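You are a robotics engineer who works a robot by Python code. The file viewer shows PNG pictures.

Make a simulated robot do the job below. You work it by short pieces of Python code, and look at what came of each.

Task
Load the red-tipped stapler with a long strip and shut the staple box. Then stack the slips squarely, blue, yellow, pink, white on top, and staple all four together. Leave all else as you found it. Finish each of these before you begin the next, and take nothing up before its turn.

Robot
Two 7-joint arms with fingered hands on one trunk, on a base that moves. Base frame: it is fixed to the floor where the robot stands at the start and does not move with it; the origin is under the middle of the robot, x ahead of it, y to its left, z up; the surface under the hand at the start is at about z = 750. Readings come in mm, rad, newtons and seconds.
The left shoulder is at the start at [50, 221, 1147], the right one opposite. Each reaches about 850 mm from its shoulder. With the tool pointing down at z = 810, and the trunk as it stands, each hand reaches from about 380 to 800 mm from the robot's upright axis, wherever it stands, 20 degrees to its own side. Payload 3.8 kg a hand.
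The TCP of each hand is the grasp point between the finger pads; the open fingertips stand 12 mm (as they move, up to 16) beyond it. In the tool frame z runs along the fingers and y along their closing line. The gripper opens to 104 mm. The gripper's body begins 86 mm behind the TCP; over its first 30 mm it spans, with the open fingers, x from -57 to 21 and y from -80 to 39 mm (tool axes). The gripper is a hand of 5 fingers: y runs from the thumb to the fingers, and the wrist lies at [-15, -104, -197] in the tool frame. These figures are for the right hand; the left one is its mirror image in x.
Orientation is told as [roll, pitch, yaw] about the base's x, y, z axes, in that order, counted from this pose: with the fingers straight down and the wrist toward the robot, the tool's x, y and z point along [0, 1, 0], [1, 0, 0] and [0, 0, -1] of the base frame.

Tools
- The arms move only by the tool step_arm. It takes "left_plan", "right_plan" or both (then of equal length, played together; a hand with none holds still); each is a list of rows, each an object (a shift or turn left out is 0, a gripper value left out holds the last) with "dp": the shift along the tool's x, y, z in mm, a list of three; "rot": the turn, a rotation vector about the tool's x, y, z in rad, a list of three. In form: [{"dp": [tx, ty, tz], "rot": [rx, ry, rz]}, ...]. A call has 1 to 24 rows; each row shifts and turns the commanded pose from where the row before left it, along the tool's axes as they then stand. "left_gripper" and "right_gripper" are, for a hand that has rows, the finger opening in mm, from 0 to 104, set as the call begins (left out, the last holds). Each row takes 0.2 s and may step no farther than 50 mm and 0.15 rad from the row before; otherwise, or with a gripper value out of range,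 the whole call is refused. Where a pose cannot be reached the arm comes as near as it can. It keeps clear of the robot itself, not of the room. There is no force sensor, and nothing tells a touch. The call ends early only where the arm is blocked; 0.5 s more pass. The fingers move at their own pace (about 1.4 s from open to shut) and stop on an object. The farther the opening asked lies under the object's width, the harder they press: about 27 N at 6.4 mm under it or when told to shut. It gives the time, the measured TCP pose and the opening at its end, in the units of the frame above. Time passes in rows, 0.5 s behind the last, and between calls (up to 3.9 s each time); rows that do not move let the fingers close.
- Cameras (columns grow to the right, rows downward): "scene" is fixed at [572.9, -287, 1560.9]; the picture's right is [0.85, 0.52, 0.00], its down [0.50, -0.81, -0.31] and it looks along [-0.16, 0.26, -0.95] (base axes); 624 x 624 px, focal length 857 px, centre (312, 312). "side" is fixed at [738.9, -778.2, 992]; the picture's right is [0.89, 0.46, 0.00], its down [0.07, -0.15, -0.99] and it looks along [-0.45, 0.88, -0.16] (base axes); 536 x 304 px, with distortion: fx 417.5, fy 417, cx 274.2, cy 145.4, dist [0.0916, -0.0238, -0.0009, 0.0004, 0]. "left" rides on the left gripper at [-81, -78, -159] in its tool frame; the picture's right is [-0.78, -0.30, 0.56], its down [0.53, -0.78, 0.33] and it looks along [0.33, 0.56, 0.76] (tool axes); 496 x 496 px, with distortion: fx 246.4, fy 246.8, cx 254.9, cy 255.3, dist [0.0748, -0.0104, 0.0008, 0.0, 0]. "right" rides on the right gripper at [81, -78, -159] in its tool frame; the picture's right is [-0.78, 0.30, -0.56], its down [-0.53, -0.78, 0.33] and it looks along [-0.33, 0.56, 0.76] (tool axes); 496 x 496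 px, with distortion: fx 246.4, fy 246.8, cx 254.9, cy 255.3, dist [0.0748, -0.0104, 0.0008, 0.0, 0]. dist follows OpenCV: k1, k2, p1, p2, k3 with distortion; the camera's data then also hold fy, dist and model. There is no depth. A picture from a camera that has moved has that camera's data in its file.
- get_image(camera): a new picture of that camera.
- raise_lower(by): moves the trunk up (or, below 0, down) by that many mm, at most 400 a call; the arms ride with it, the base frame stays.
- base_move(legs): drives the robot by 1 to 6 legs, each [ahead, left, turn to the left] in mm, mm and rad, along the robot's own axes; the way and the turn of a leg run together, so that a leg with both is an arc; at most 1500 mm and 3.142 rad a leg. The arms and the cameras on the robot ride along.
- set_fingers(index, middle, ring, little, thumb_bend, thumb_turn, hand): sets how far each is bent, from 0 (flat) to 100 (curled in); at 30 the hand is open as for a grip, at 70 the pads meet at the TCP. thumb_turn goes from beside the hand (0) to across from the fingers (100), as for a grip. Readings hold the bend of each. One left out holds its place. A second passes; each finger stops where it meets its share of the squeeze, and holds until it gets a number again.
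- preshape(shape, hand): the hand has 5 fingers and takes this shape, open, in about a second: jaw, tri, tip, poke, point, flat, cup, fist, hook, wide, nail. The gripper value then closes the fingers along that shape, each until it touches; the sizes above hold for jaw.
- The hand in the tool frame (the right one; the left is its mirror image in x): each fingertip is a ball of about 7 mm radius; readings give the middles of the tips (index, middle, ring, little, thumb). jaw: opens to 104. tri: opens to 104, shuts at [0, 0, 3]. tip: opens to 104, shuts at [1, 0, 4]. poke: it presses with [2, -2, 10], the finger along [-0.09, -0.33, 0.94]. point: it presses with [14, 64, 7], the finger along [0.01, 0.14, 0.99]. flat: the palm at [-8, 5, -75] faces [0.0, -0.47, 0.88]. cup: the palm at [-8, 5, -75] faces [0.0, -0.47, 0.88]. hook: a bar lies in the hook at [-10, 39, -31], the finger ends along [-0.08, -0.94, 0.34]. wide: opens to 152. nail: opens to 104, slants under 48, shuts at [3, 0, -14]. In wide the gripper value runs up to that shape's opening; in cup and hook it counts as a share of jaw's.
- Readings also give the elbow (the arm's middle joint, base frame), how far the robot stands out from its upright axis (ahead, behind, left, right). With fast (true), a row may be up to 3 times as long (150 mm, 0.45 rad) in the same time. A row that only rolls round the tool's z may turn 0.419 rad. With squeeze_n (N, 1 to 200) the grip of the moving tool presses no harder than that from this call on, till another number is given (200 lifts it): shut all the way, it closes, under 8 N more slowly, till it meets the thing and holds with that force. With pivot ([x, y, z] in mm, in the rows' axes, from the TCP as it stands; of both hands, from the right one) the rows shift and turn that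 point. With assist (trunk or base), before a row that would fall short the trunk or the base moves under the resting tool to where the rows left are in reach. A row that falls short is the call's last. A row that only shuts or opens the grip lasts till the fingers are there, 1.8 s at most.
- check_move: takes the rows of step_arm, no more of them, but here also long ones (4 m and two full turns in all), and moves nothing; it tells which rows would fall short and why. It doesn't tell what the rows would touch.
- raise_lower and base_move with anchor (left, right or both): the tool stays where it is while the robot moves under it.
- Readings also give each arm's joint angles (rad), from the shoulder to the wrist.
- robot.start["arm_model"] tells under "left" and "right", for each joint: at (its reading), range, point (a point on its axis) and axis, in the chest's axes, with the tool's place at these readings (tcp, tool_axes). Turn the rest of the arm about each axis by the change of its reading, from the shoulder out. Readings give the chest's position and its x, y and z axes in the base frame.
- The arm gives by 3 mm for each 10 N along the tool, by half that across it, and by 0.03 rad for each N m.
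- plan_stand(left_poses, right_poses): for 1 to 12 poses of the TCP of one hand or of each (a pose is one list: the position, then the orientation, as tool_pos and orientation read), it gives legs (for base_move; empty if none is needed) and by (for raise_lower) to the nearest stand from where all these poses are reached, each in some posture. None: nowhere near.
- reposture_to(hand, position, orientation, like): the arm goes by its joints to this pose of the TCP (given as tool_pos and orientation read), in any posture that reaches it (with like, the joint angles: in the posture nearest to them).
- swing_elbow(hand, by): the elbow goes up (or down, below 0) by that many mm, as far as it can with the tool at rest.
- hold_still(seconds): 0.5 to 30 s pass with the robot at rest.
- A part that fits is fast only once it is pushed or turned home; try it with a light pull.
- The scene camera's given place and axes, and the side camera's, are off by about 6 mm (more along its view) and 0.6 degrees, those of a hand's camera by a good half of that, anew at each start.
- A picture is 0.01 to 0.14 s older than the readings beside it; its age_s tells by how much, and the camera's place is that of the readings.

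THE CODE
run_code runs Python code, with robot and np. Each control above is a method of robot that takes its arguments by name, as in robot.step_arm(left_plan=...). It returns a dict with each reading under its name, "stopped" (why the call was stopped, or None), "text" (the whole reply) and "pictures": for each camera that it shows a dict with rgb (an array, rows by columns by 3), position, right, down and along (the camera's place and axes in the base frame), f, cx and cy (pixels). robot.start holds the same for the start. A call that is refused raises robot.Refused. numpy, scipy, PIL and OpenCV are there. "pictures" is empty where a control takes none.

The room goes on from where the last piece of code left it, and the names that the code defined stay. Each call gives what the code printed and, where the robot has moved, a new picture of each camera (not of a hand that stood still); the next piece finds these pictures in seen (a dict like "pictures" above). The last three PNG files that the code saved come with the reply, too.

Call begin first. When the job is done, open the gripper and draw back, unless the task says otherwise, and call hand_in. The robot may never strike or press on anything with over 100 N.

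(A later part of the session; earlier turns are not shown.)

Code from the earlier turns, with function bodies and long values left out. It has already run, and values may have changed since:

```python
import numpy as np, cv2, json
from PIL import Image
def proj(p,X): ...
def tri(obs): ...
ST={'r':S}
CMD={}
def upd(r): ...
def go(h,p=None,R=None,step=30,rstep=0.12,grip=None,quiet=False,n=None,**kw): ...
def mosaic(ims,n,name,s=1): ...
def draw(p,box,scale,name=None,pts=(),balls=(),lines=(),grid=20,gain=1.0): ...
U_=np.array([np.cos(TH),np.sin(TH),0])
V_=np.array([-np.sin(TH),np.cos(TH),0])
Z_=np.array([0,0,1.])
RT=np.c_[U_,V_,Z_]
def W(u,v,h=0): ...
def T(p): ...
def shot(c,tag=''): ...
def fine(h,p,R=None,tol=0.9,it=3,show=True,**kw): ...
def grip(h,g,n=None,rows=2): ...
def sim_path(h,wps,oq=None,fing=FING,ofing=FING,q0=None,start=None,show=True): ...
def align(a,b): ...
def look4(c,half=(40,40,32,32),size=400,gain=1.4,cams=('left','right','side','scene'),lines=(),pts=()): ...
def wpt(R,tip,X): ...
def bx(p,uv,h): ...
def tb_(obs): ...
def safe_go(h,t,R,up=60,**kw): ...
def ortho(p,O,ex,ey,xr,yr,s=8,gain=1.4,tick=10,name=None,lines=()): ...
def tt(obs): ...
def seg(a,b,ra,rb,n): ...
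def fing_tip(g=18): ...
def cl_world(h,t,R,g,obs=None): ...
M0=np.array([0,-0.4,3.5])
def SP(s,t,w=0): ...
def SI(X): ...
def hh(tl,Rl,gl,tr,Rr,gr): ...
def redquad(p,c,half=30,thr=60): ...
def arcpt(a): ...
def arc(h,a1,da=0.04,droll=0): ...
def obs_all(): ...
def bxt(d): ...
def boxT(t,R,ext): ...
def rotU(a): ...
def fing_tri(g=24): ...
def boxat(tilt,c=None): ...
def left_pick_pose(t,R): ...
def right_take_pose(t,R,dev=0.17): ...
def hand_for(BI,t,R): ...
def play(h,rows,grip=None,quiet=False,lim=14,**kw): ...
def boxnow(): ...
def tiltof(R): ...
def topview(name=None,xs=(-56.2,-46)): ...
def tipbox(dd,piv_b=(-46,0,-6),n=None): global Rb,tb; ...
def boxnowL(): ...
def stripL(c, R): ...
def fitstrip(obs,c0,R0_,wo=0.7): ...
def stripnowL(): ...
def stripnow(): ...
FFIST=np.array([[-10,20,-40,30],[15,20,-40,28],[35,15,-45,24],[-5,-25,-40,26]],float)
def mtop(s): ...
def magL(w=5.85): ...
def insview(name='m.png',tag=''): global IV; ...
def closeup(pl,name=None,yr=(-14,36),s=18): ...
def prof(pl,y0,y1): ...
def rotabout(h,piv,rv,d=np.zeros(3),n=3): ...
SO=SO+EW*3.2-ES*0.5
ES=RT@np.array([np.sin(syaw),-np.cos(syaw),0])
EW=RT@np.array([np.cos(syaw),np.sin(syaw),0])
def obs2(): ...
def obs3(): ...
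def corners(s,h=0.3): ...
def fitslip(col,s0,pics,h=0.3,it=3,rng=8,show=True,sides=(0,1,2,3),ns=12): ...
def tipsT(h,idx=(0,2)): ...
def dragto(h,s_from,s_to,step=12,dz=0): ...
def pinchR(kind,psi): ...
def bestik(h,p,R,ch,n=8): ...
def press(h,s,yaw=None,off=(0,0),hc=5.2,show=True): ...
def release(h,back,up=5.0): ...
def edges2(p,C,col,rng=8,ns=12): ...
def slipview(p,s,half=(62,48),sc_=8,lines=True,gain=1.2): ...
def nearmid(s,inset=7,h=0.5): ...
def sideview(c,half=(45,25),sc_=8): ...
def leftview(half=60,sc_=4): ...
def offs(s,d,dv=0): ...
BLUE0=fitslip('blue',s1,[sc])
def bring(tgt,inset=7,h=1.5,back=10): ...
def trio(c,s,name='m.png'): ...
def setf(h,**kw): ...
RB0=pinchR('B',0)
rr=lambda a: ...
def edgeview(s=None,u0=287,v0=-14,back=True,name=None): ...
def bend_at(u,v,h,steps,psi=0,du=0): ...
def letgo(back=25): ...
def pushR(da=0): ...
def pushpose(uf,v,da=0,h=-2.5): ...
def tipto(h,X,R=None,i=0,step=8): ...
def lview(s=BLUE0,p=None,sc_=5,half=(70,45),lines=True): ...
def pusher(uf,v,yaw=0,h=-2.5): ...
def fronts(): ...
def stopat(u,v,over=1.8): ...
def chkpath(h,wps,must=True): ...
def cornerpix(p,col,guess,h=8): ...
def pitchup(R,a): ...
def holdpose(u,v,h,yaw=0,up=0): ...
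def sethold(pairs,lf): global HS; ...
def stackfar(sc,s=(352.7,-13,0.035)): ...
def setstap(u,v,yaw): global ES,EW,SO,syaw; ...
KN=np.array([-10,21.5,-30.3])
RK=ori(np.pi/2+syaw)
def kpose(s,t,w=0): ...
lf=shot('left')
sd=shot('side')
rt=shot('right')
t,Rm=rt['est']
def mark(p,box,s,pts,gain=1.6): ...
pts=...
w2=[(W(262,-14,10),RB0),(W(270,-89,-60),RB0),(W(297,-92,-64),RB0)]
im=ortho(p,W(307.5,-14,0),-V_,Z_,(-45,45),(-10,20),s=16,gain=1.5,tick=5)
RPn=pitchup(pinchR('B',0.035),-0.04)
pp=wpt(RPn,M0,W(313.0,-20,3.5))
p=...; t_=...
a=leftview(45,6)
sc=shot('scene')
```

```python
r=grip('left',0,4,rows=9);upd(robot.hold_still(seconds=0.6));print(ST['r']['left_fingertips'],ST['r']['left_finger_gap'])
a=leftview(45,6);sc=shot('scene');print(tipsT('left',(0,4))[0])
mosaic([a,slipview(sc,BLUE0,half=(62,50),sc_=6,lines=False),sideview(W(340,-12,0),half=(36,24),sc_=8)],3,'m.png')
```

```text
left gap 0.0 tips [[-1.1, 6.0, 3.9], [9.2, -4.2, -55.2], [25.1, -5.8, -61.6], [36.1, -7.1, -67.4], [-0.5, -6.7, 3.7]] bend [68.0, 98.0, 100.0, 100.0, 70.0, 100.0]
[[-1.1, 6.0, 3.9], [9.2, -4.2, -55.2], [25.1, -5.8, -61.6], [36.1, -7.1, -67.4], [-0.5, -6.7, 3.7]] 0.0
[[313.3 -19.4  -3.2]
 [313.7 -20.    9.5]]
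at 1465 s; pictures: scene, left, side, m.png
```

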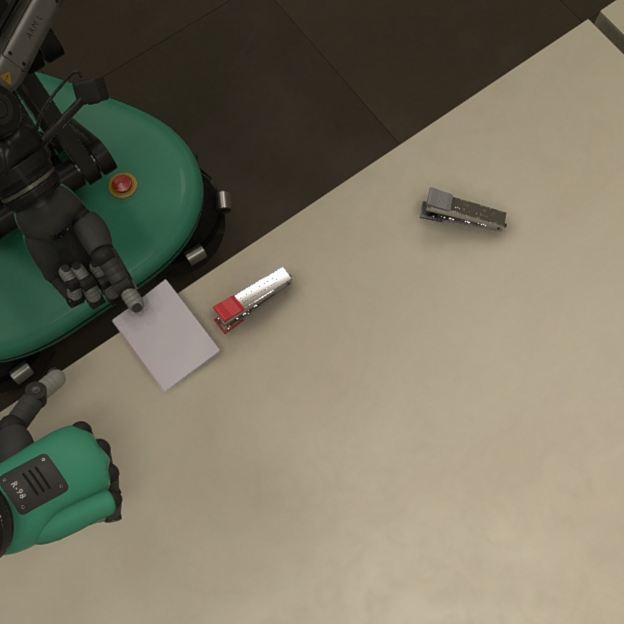

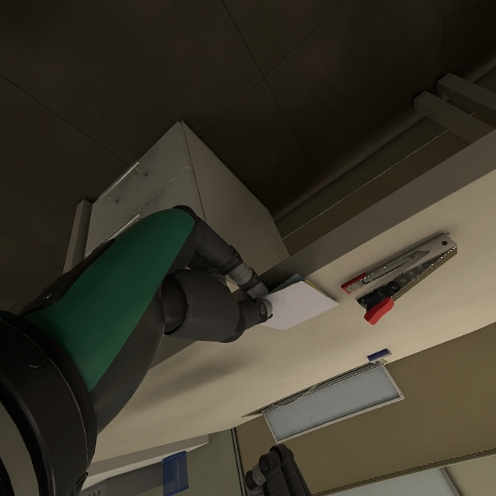

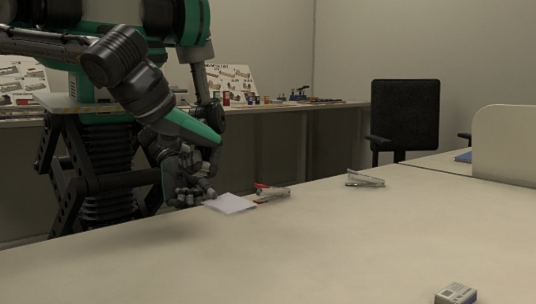

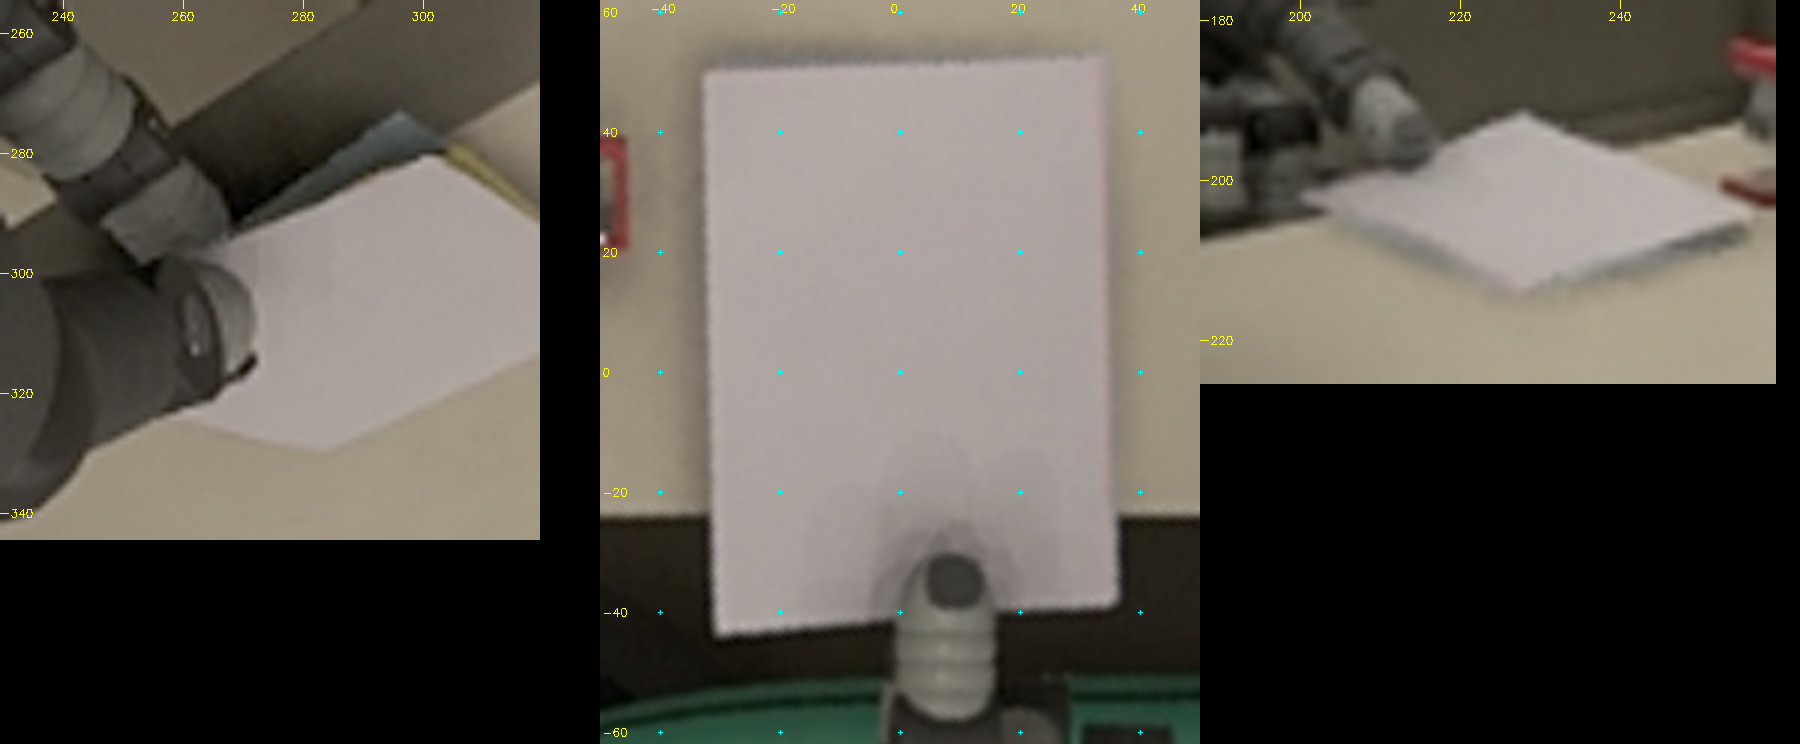

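```python
MP=np.array([-0.8,-0.3,3.8])
def pinchpt(): t,R=CMD['left'];return t+R@MP
def lmove(d=(0,0,0),up=0,roll=0,yaw=0,n=5):
    R=CMD['left'][1];z=R[:,2];f=z-Z_*(z@Z_);f/=np.linalg.norm(f);l=np.cross(Z_,f)
    rotabout('left',pinchpt(),-l*up+f*roll+Z_*yaw,d=RT@np.array(d,float),n=n)
def views(name='m.png',s=None):
    global sc,sd,lf
    sc=shot('scene');sd=shot('side');lf=shot('left')
    a=draw(lf,(255,255,385,335),7,gain=1.4);b=draw(sd,(205,178,285,220),12,gain=1.3)
    mosaic([a,b],2,name);Image.fromarray(slipview(sc,(352,5,0),half=(62,62),sc_=6,lines=False)).save('a.png')
    print('pinch',T(pinchpt()).round(1),'pitch',round(float(np.arcsin(CMD['left'][1][2,2])),3),lf['tips'][[0,4]].tolist())
lmove((-7,0,5),up=0.05,n=5)
lmove((0,0,6),up=0.2,n=7)
views()
```

```text
pinch [306.6 -19.2  14.4] pitch 0.21 [[-1.1, 6.0, 3.9], [0.4, -6.8, 3.6]]
at 1468 s; pictures: scene, left, side, m.png, a.png
```

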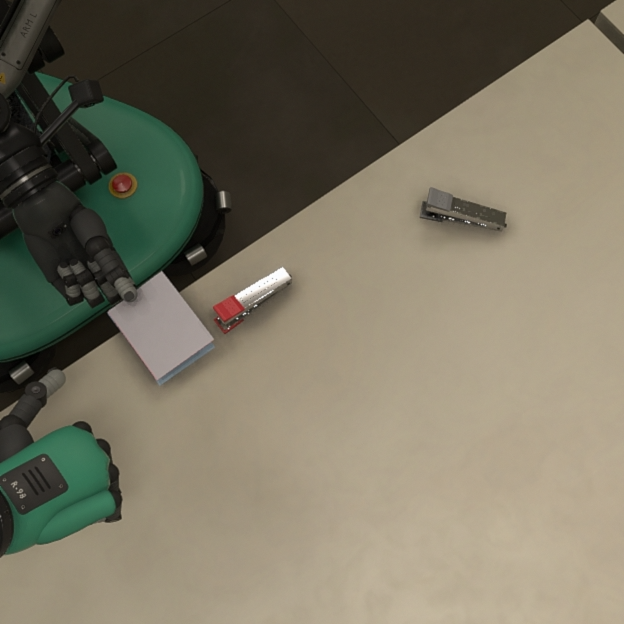

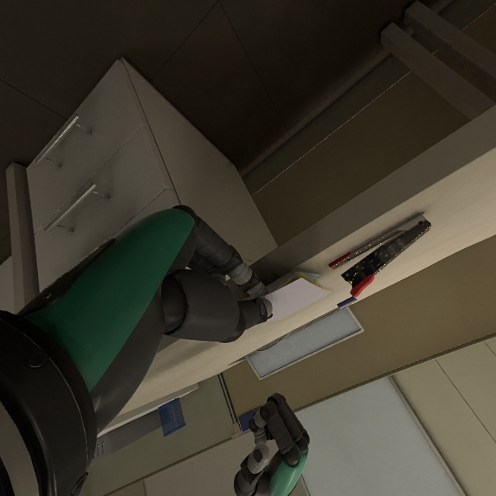

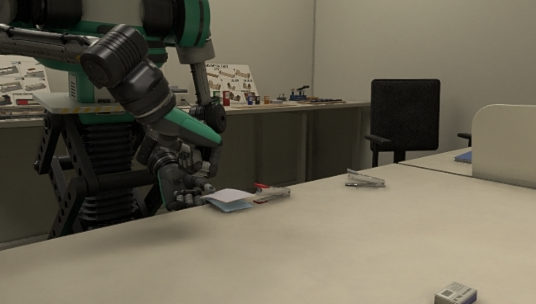

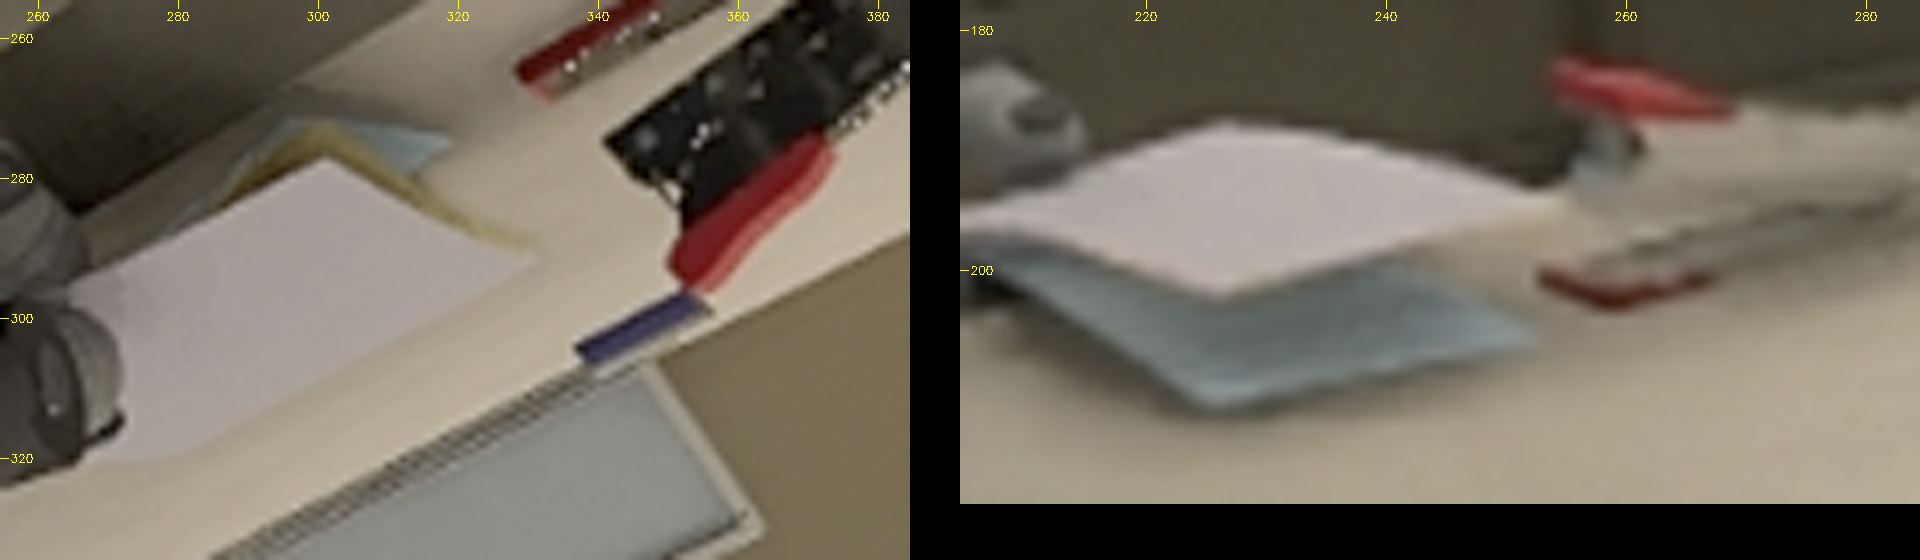

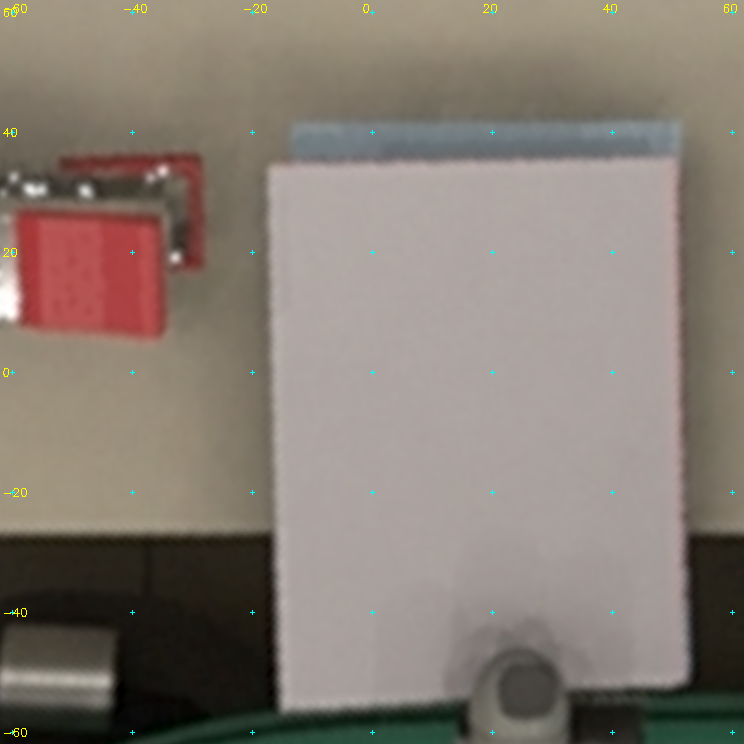

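```python
lmove((0,0,0),up=0.08,roll=0.12,n=5)
lmove((0,8,0),n=4)
views()
```

```text
pinch [306.6 -11.2  14.4] pitch 0.288 [[-1.1, 6.0, 3.9], [0.4, -6.8, 3.6]]
at 1471 s; pictures: scene, left, side, m.png, a.png
```

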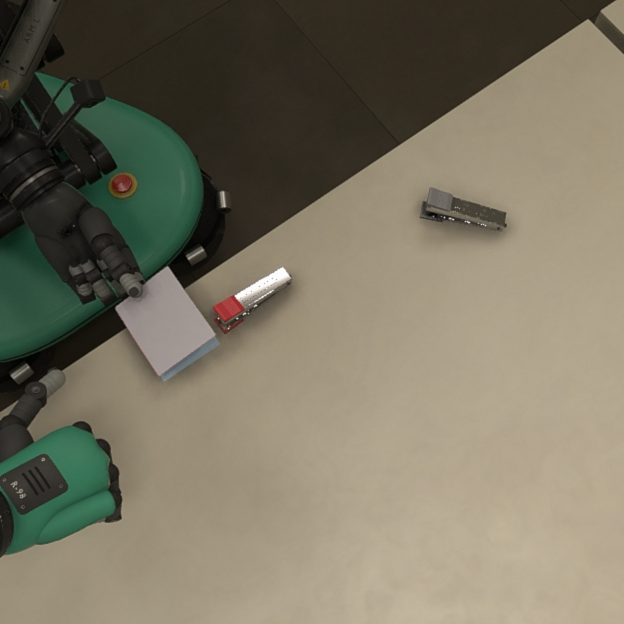

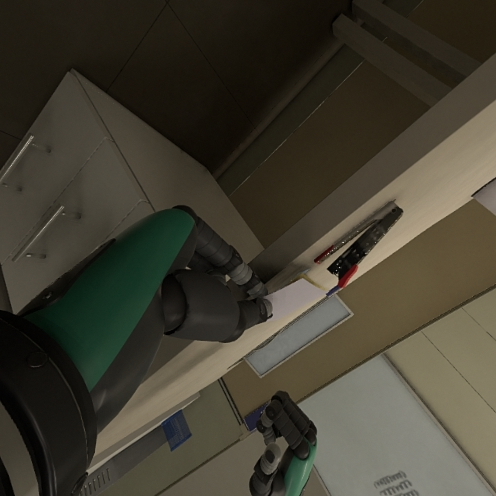

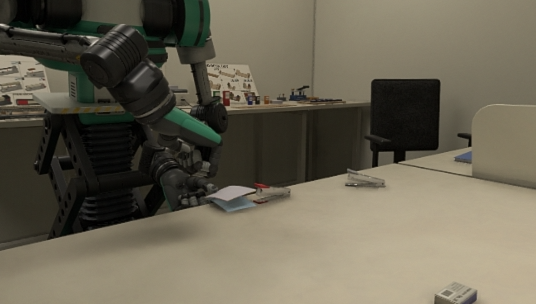

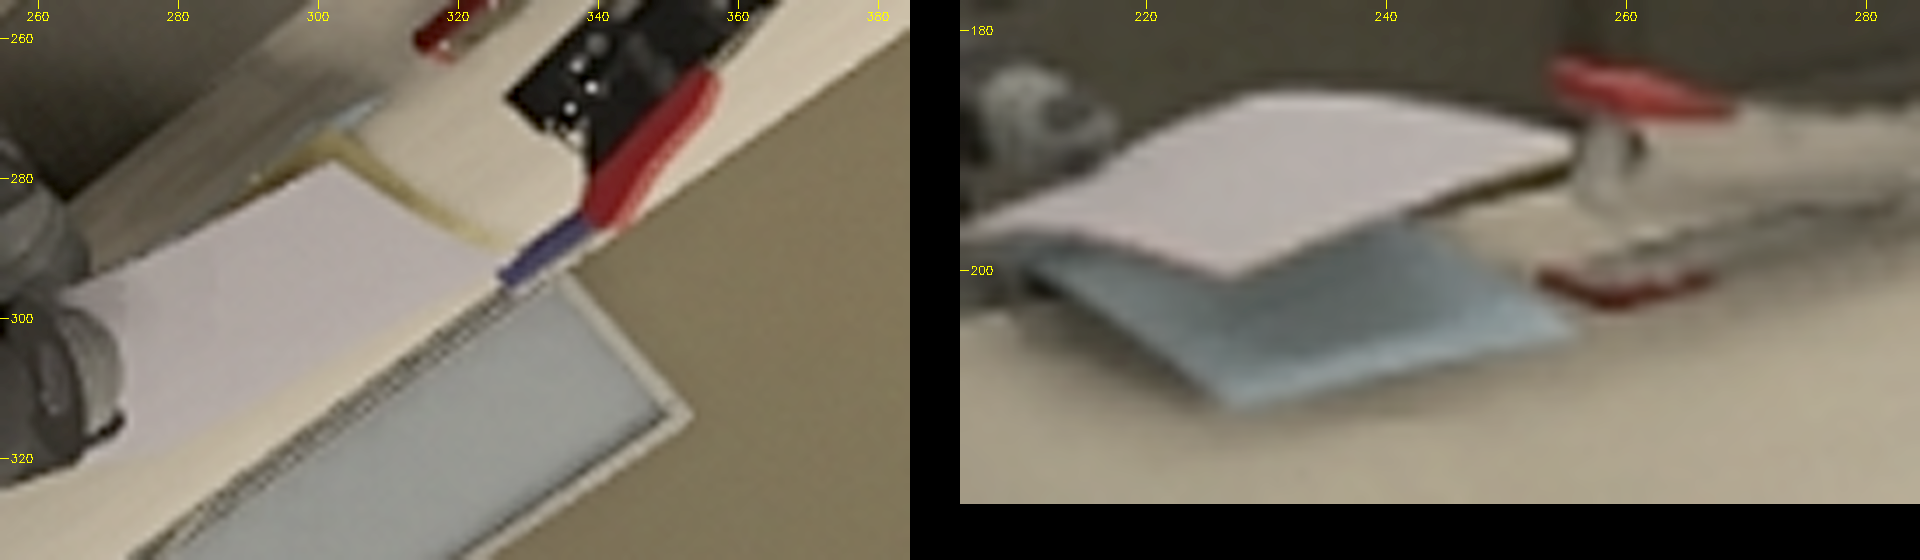

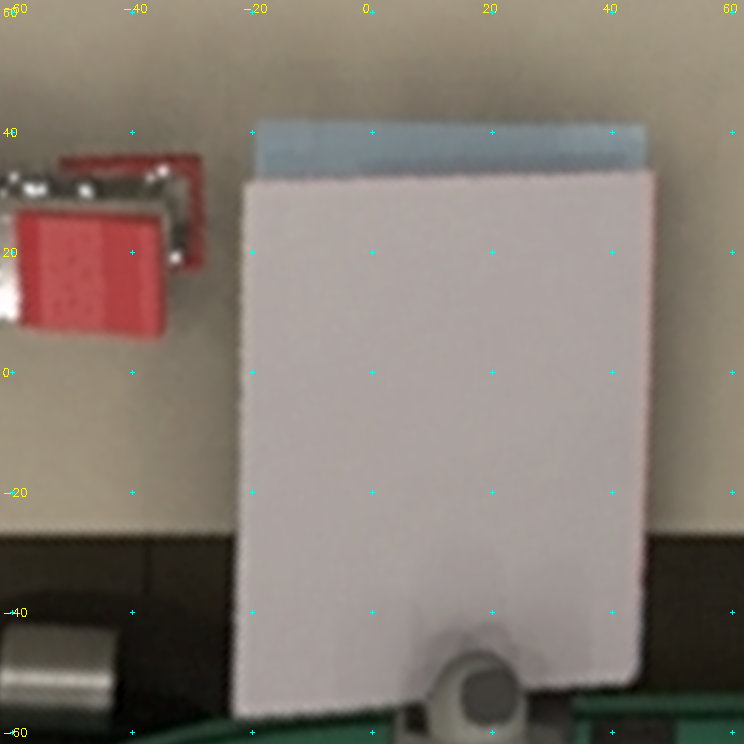

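```python
lmove((0,-8,0),up=-0.08,roll=-0.12,n=6)
lmove((0,0,-10.5),up=-0.24,n=10)
lmove((3,0,0),n=4)
print(T(pinchpt()));a=slipview(shot('scene'),BLUE0,half=(62,50),sc_=6,lines=False)
r=grip('left',22,4,rows=9);upd(robot.hold_still(seconds=0.5))
go('left',CMD['left'][0]-U_*25,quiet=True,step=5)
sc=shot('scene')
mosaic([a,slipview(sc,BLUE0,half=(62,50),sc_=6,lines=False),leftview(50,6)],3,'m.png')
```

```text
[309.568 -19.19    3.888]
left gap 21.0 tips [[0.3, 18.7, 4.8], [8.9, -3.5, -46.2], [24.6, -7.3, -54.9], [35.9, -7.9, -62.0], [-0.2, -19.0, 3.1]] bend [60.0, 93.0, 95.0, 96.0, 62.0, 100.0]
at 1480 s; pictures: scene, left, side, m.png
```

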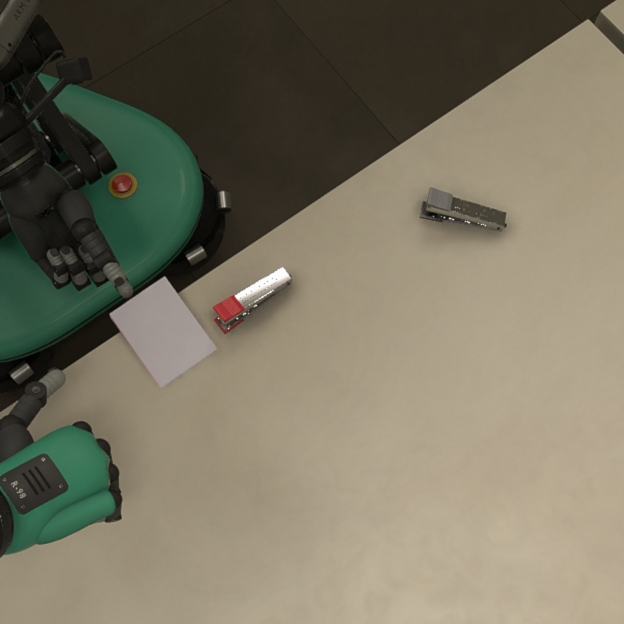

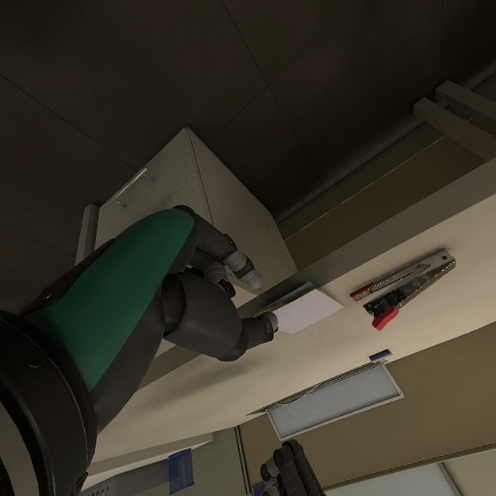

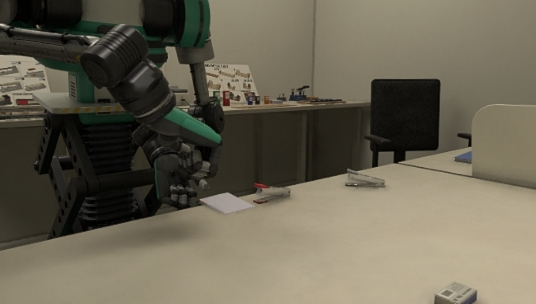

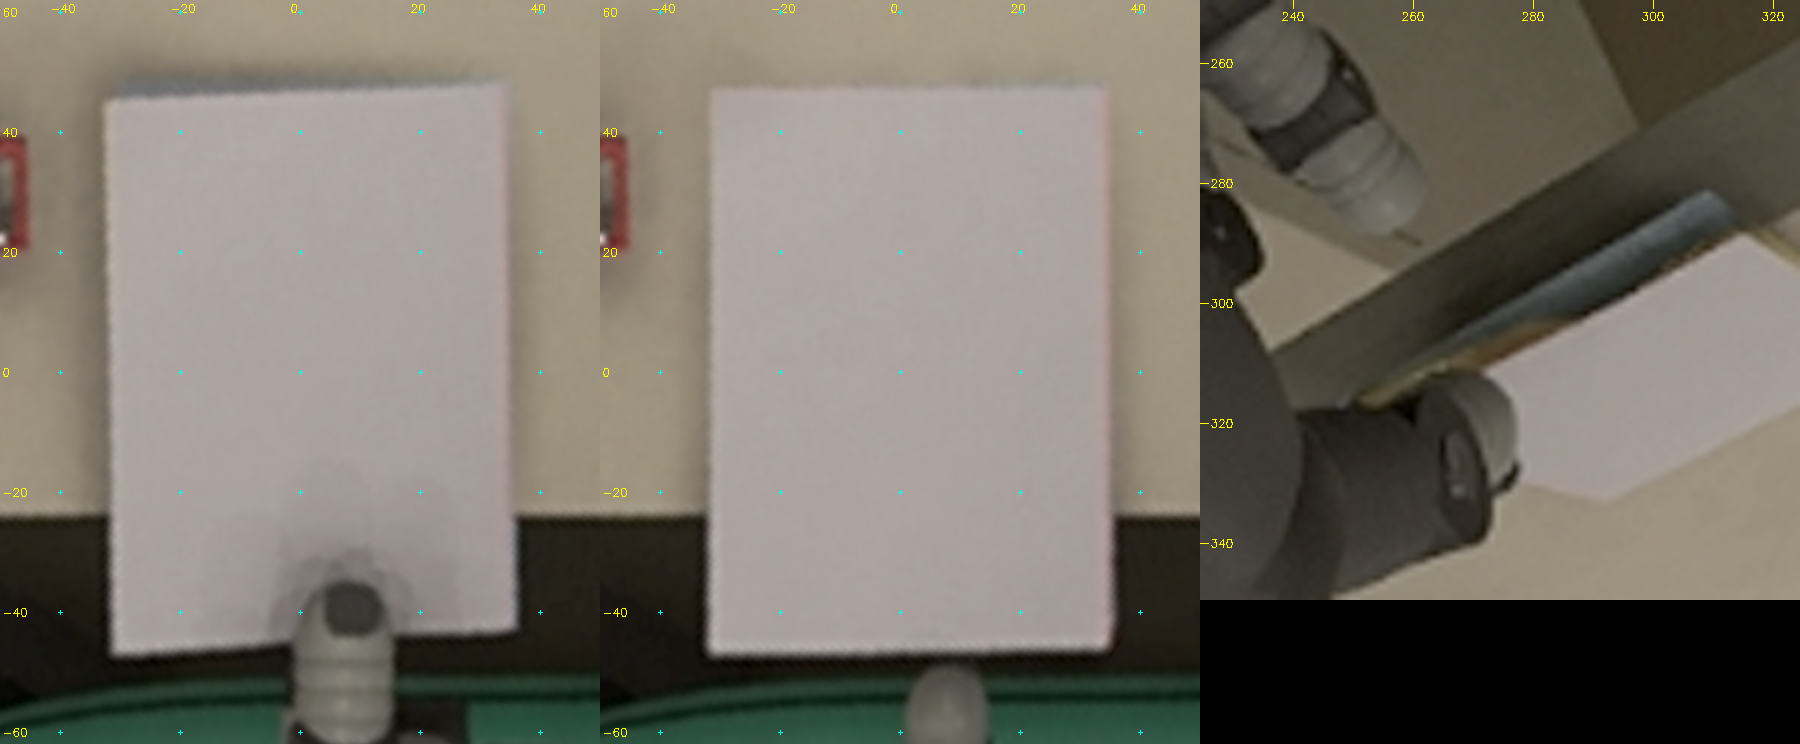

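```python
RPn=pitchup(pinchR('B',0.0),0.0)
pp=wpt(RPn,M0,W(312.6,0.5,4))
fine('left',pp-U_*25,RPn,step=6,show=False)
fine('left',pp-U_*0.5,RPn,step=3,tol=0.8)
print(tipsT('left',(0,4))[0])
r=grip('left',0,4,rows=9);upd(robot.hold_still(seconds=0.6));print(tipsT('left',(0,4))[0])
a0=slipview(shot('scene'),BLUE0,half=(62,50),sc_=6,lines=False);b0=sideview(W(350,0,0),half=(40,24),sc_=9)
mosaic([a0,b0],2,'b.png')
lmove((-3,0,5),up=0.05,n=5)
lmove((0,0,5),up=0.2,n=7)
views()
```

```text
left at [308.746   0.369   2.83 ] err [ 0.146 -0.131 -0.77 ] 0.004 k 1 gap 21.0 q [ 0.13  0.32 -0.88  1.9  -0.58 -1.11 -2.06]
[[313.5   0.1 -15.9]
 [311.9   0.6  21.8]]
left gap 0.0 tips [[-0.8, 4.6, 4.0], [8.9, -2.9, -55.1], [24.2, -6.2, -62.0], [36.1, -6.8, -66.8], [0.7, -9.1, 3.7]] bend [68.0, 98.0, 100.0, 100.0, 70.0, 100.0]
[[312.7   1.2  -1.7]
 [312.5  -0.3  12. ]]
pinch [309.4   1.3  13.9] pitch 0.25 [[-0.8, 4.6, 4.0], [0.7, -9.1, 3.7]]
at 1491 s; pictures: scene, left, side, b.png, m.png, a.png
```

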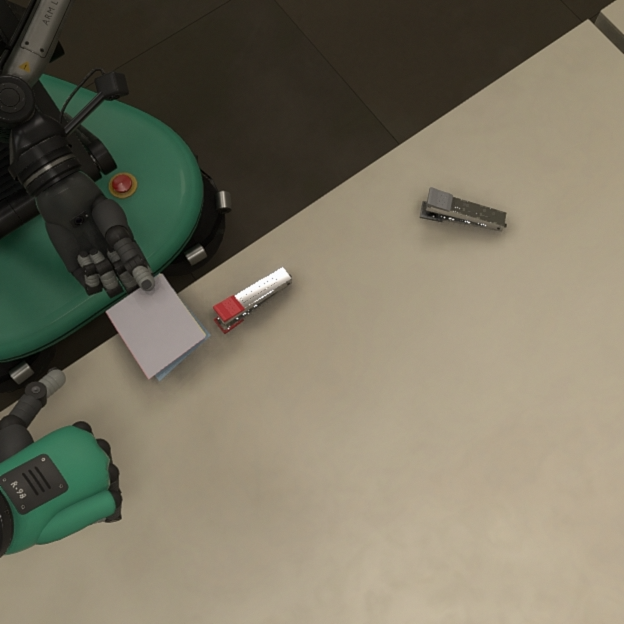

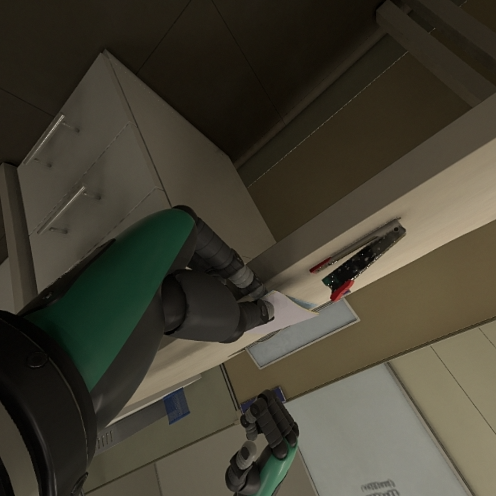

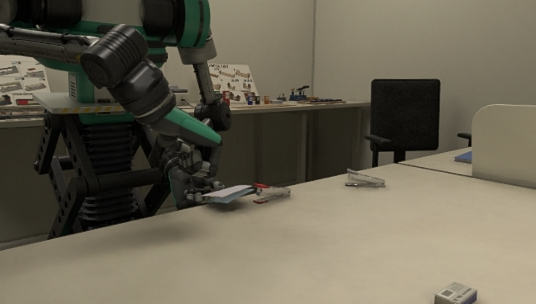

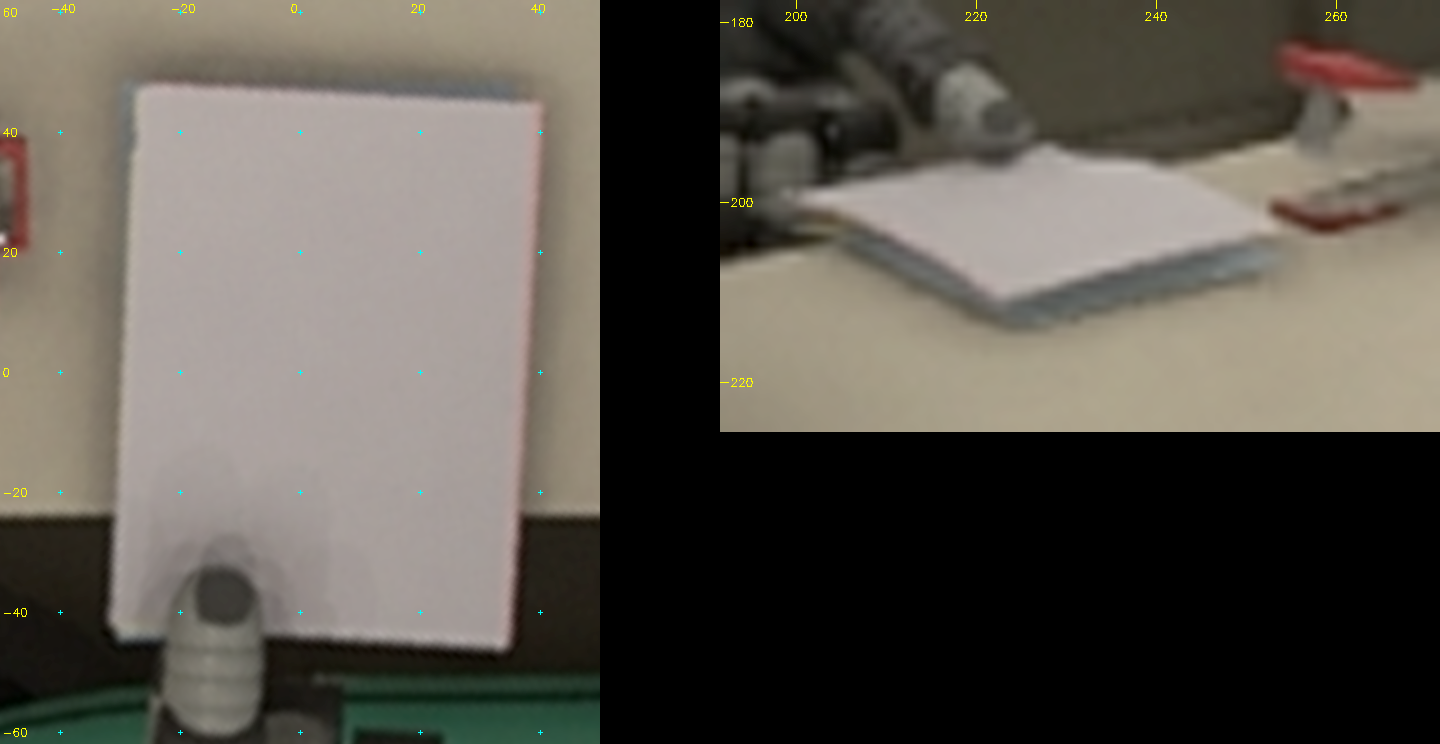

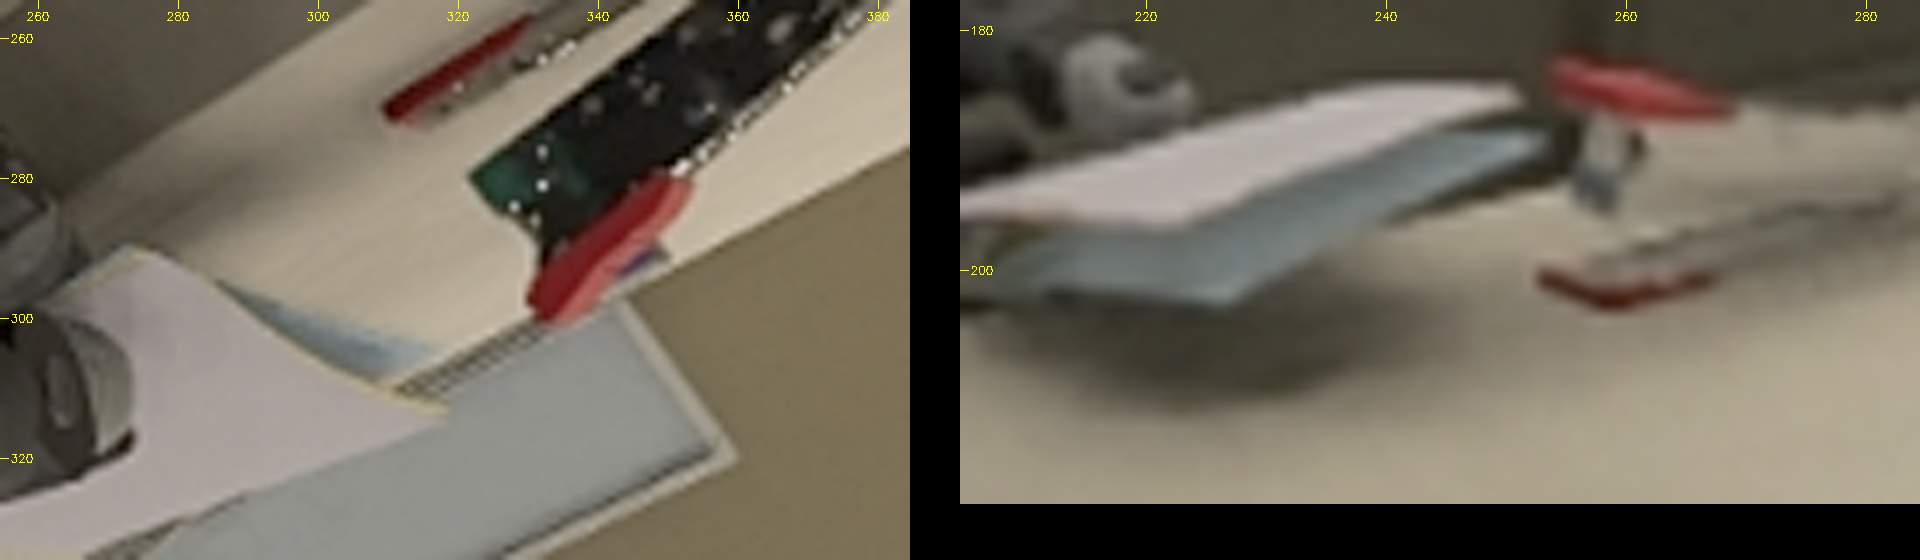

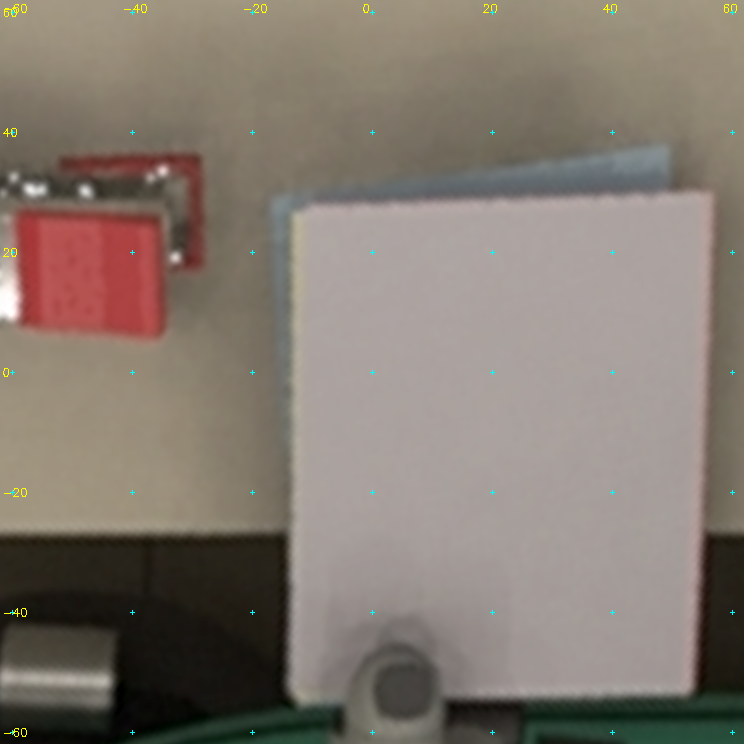

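```python
lmove((-3,0,-2),up=-0.24,yaw=0.04,n=9)
lmove((0,6,0),n=4)
views()
```

```text
pinch [306.4   7.3  11.9] pitch 0.01 [[-0.8, 4.6, 4.0], [0.7, -9.1, 3.7]]
at 1494 s; pictures: scene, left, side, m.png, a.png
```

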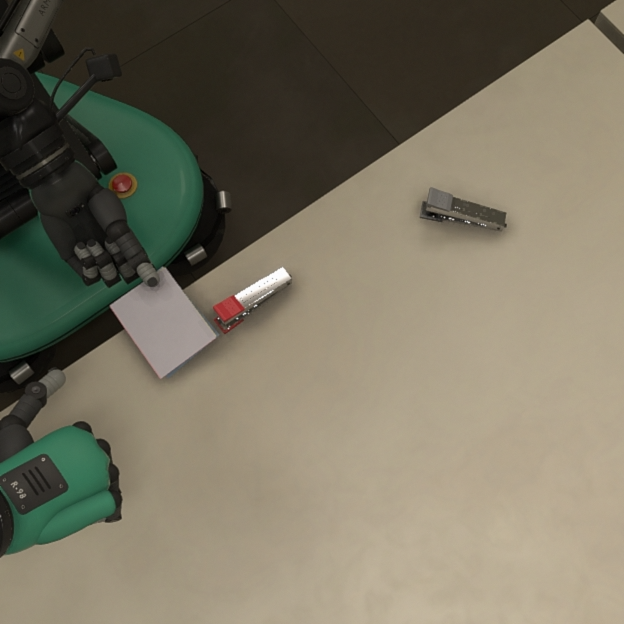

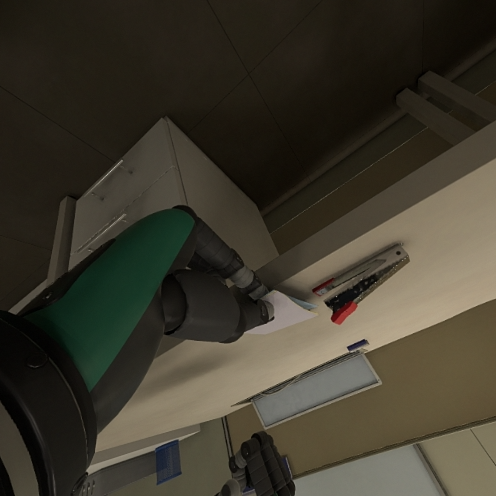

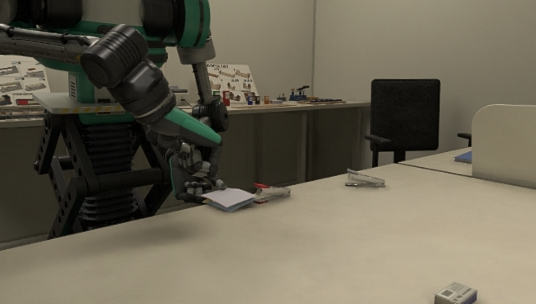

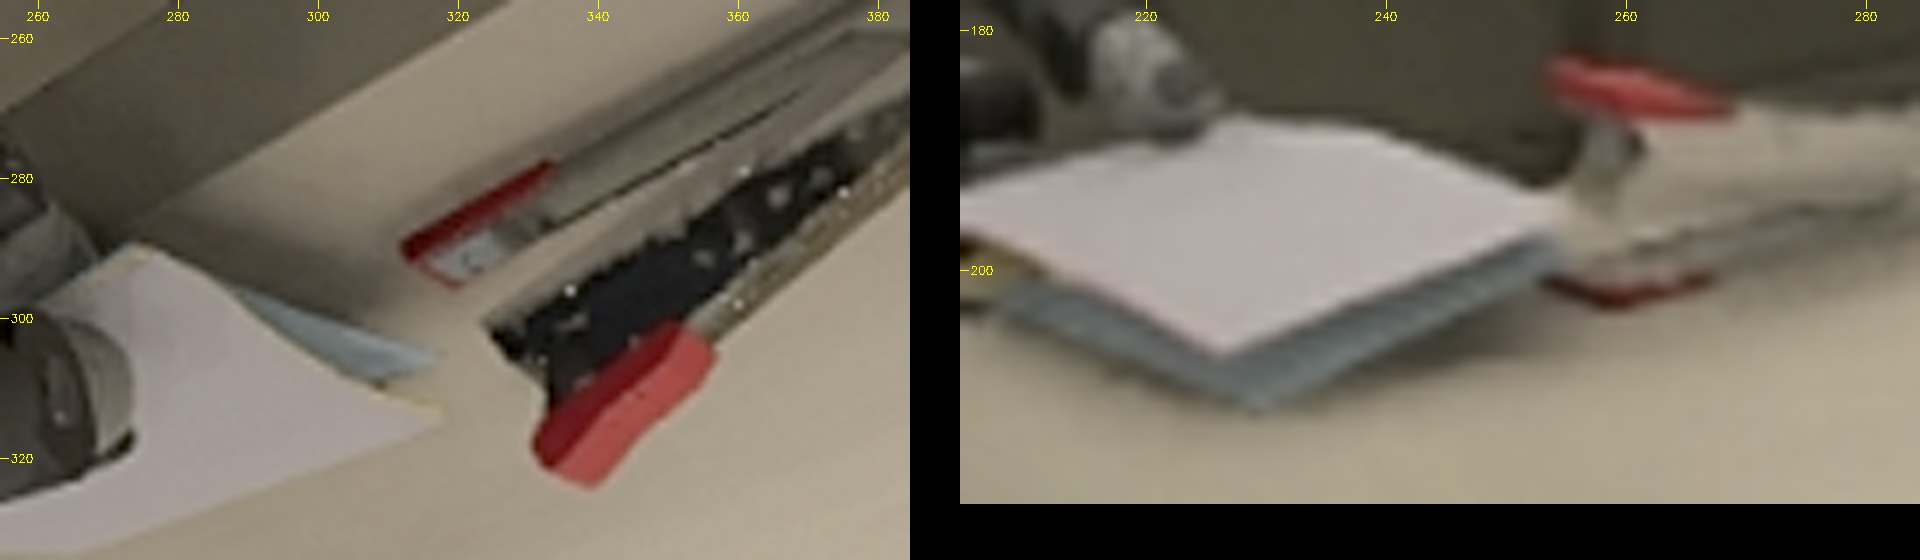

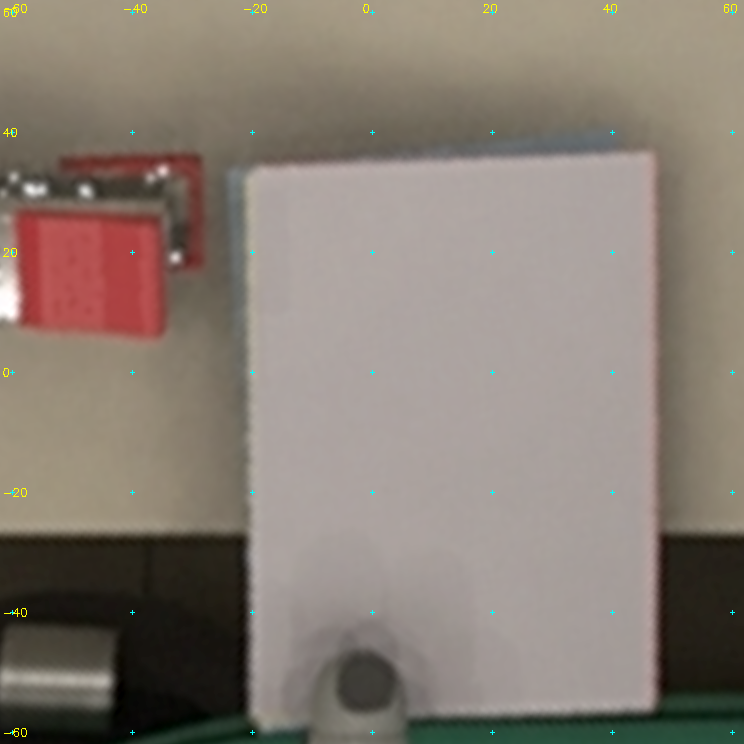

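```python
def scpix(x,y): return proj(sc,W(352+y,5-x,0.3))
def stw(X): d=X-SO;return np.array([d@ES,d@Z_,d@EW]).round(1)
for nm,xy,l,s_ in (('blue',(-24,34),(318.2,305.3),(254.7,198.8)),('top',(-20.8,34.3),(318,313.7),(255,195))):
    X,e=tri([(sc,scpix(*xy)),(lf,l)]);X2,e2=tri([(sc,scpix(*xy)),(sd,s_)]);print(nm,stw(X),e,stw(X2),e2)
im=ortho(lf,SP(0,0,-9),ES,Z_,(55,115),(-5,40),s=14,gain=1.4,tick=5);Image.fromarray(im).save('m.png')
```

```text
blue [89.9 11.5 10.1] [0.2, 0.2] [90.9 10.   8.6] [1.3, 1.3]
top [94.1 18.1 12.2] [0.2, 0.2] [94.3 19.  12.2] [0.5, 0.5]
at 1494 s; pictures: m.png
```

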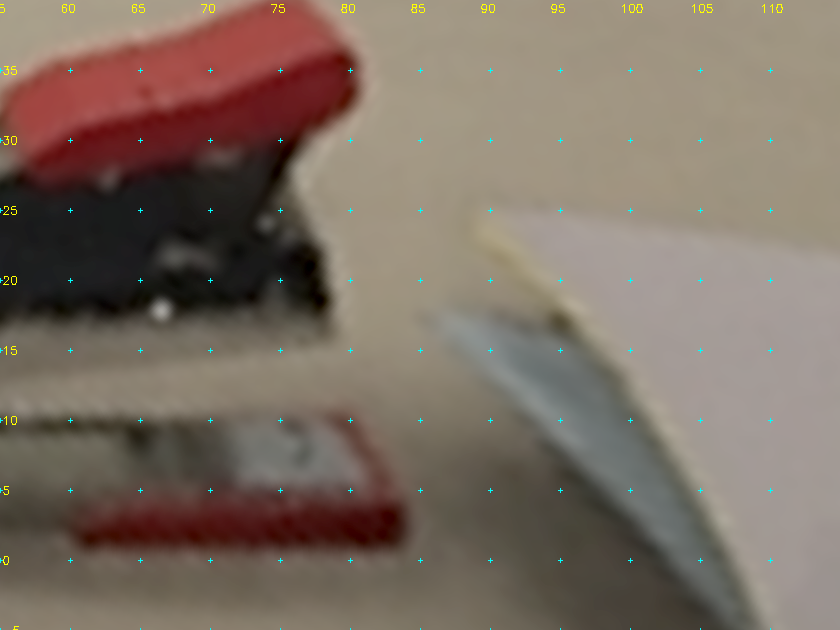

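```python
lmove((3,0,-3.5),n=4)
lmove((0,9,0),n=6)
lmove((0,0,-2.5),up=-0.025,n=4)
views()
im=ortho(lf,SP(0,0,10),ES,Z_,(55,115),(-5,40),s=14,gain=1.4,tick=5);Image.fromarray(im).save('b.png')
```

```text
pinch [309.4  16.3   5.9] pitch -0.015 [[-0.8, 4.6, 4.0], [0.7, -9.1, 3.7]]
at 1498 s; pictures: scene, left, side, m.png, a.png, b.png
```

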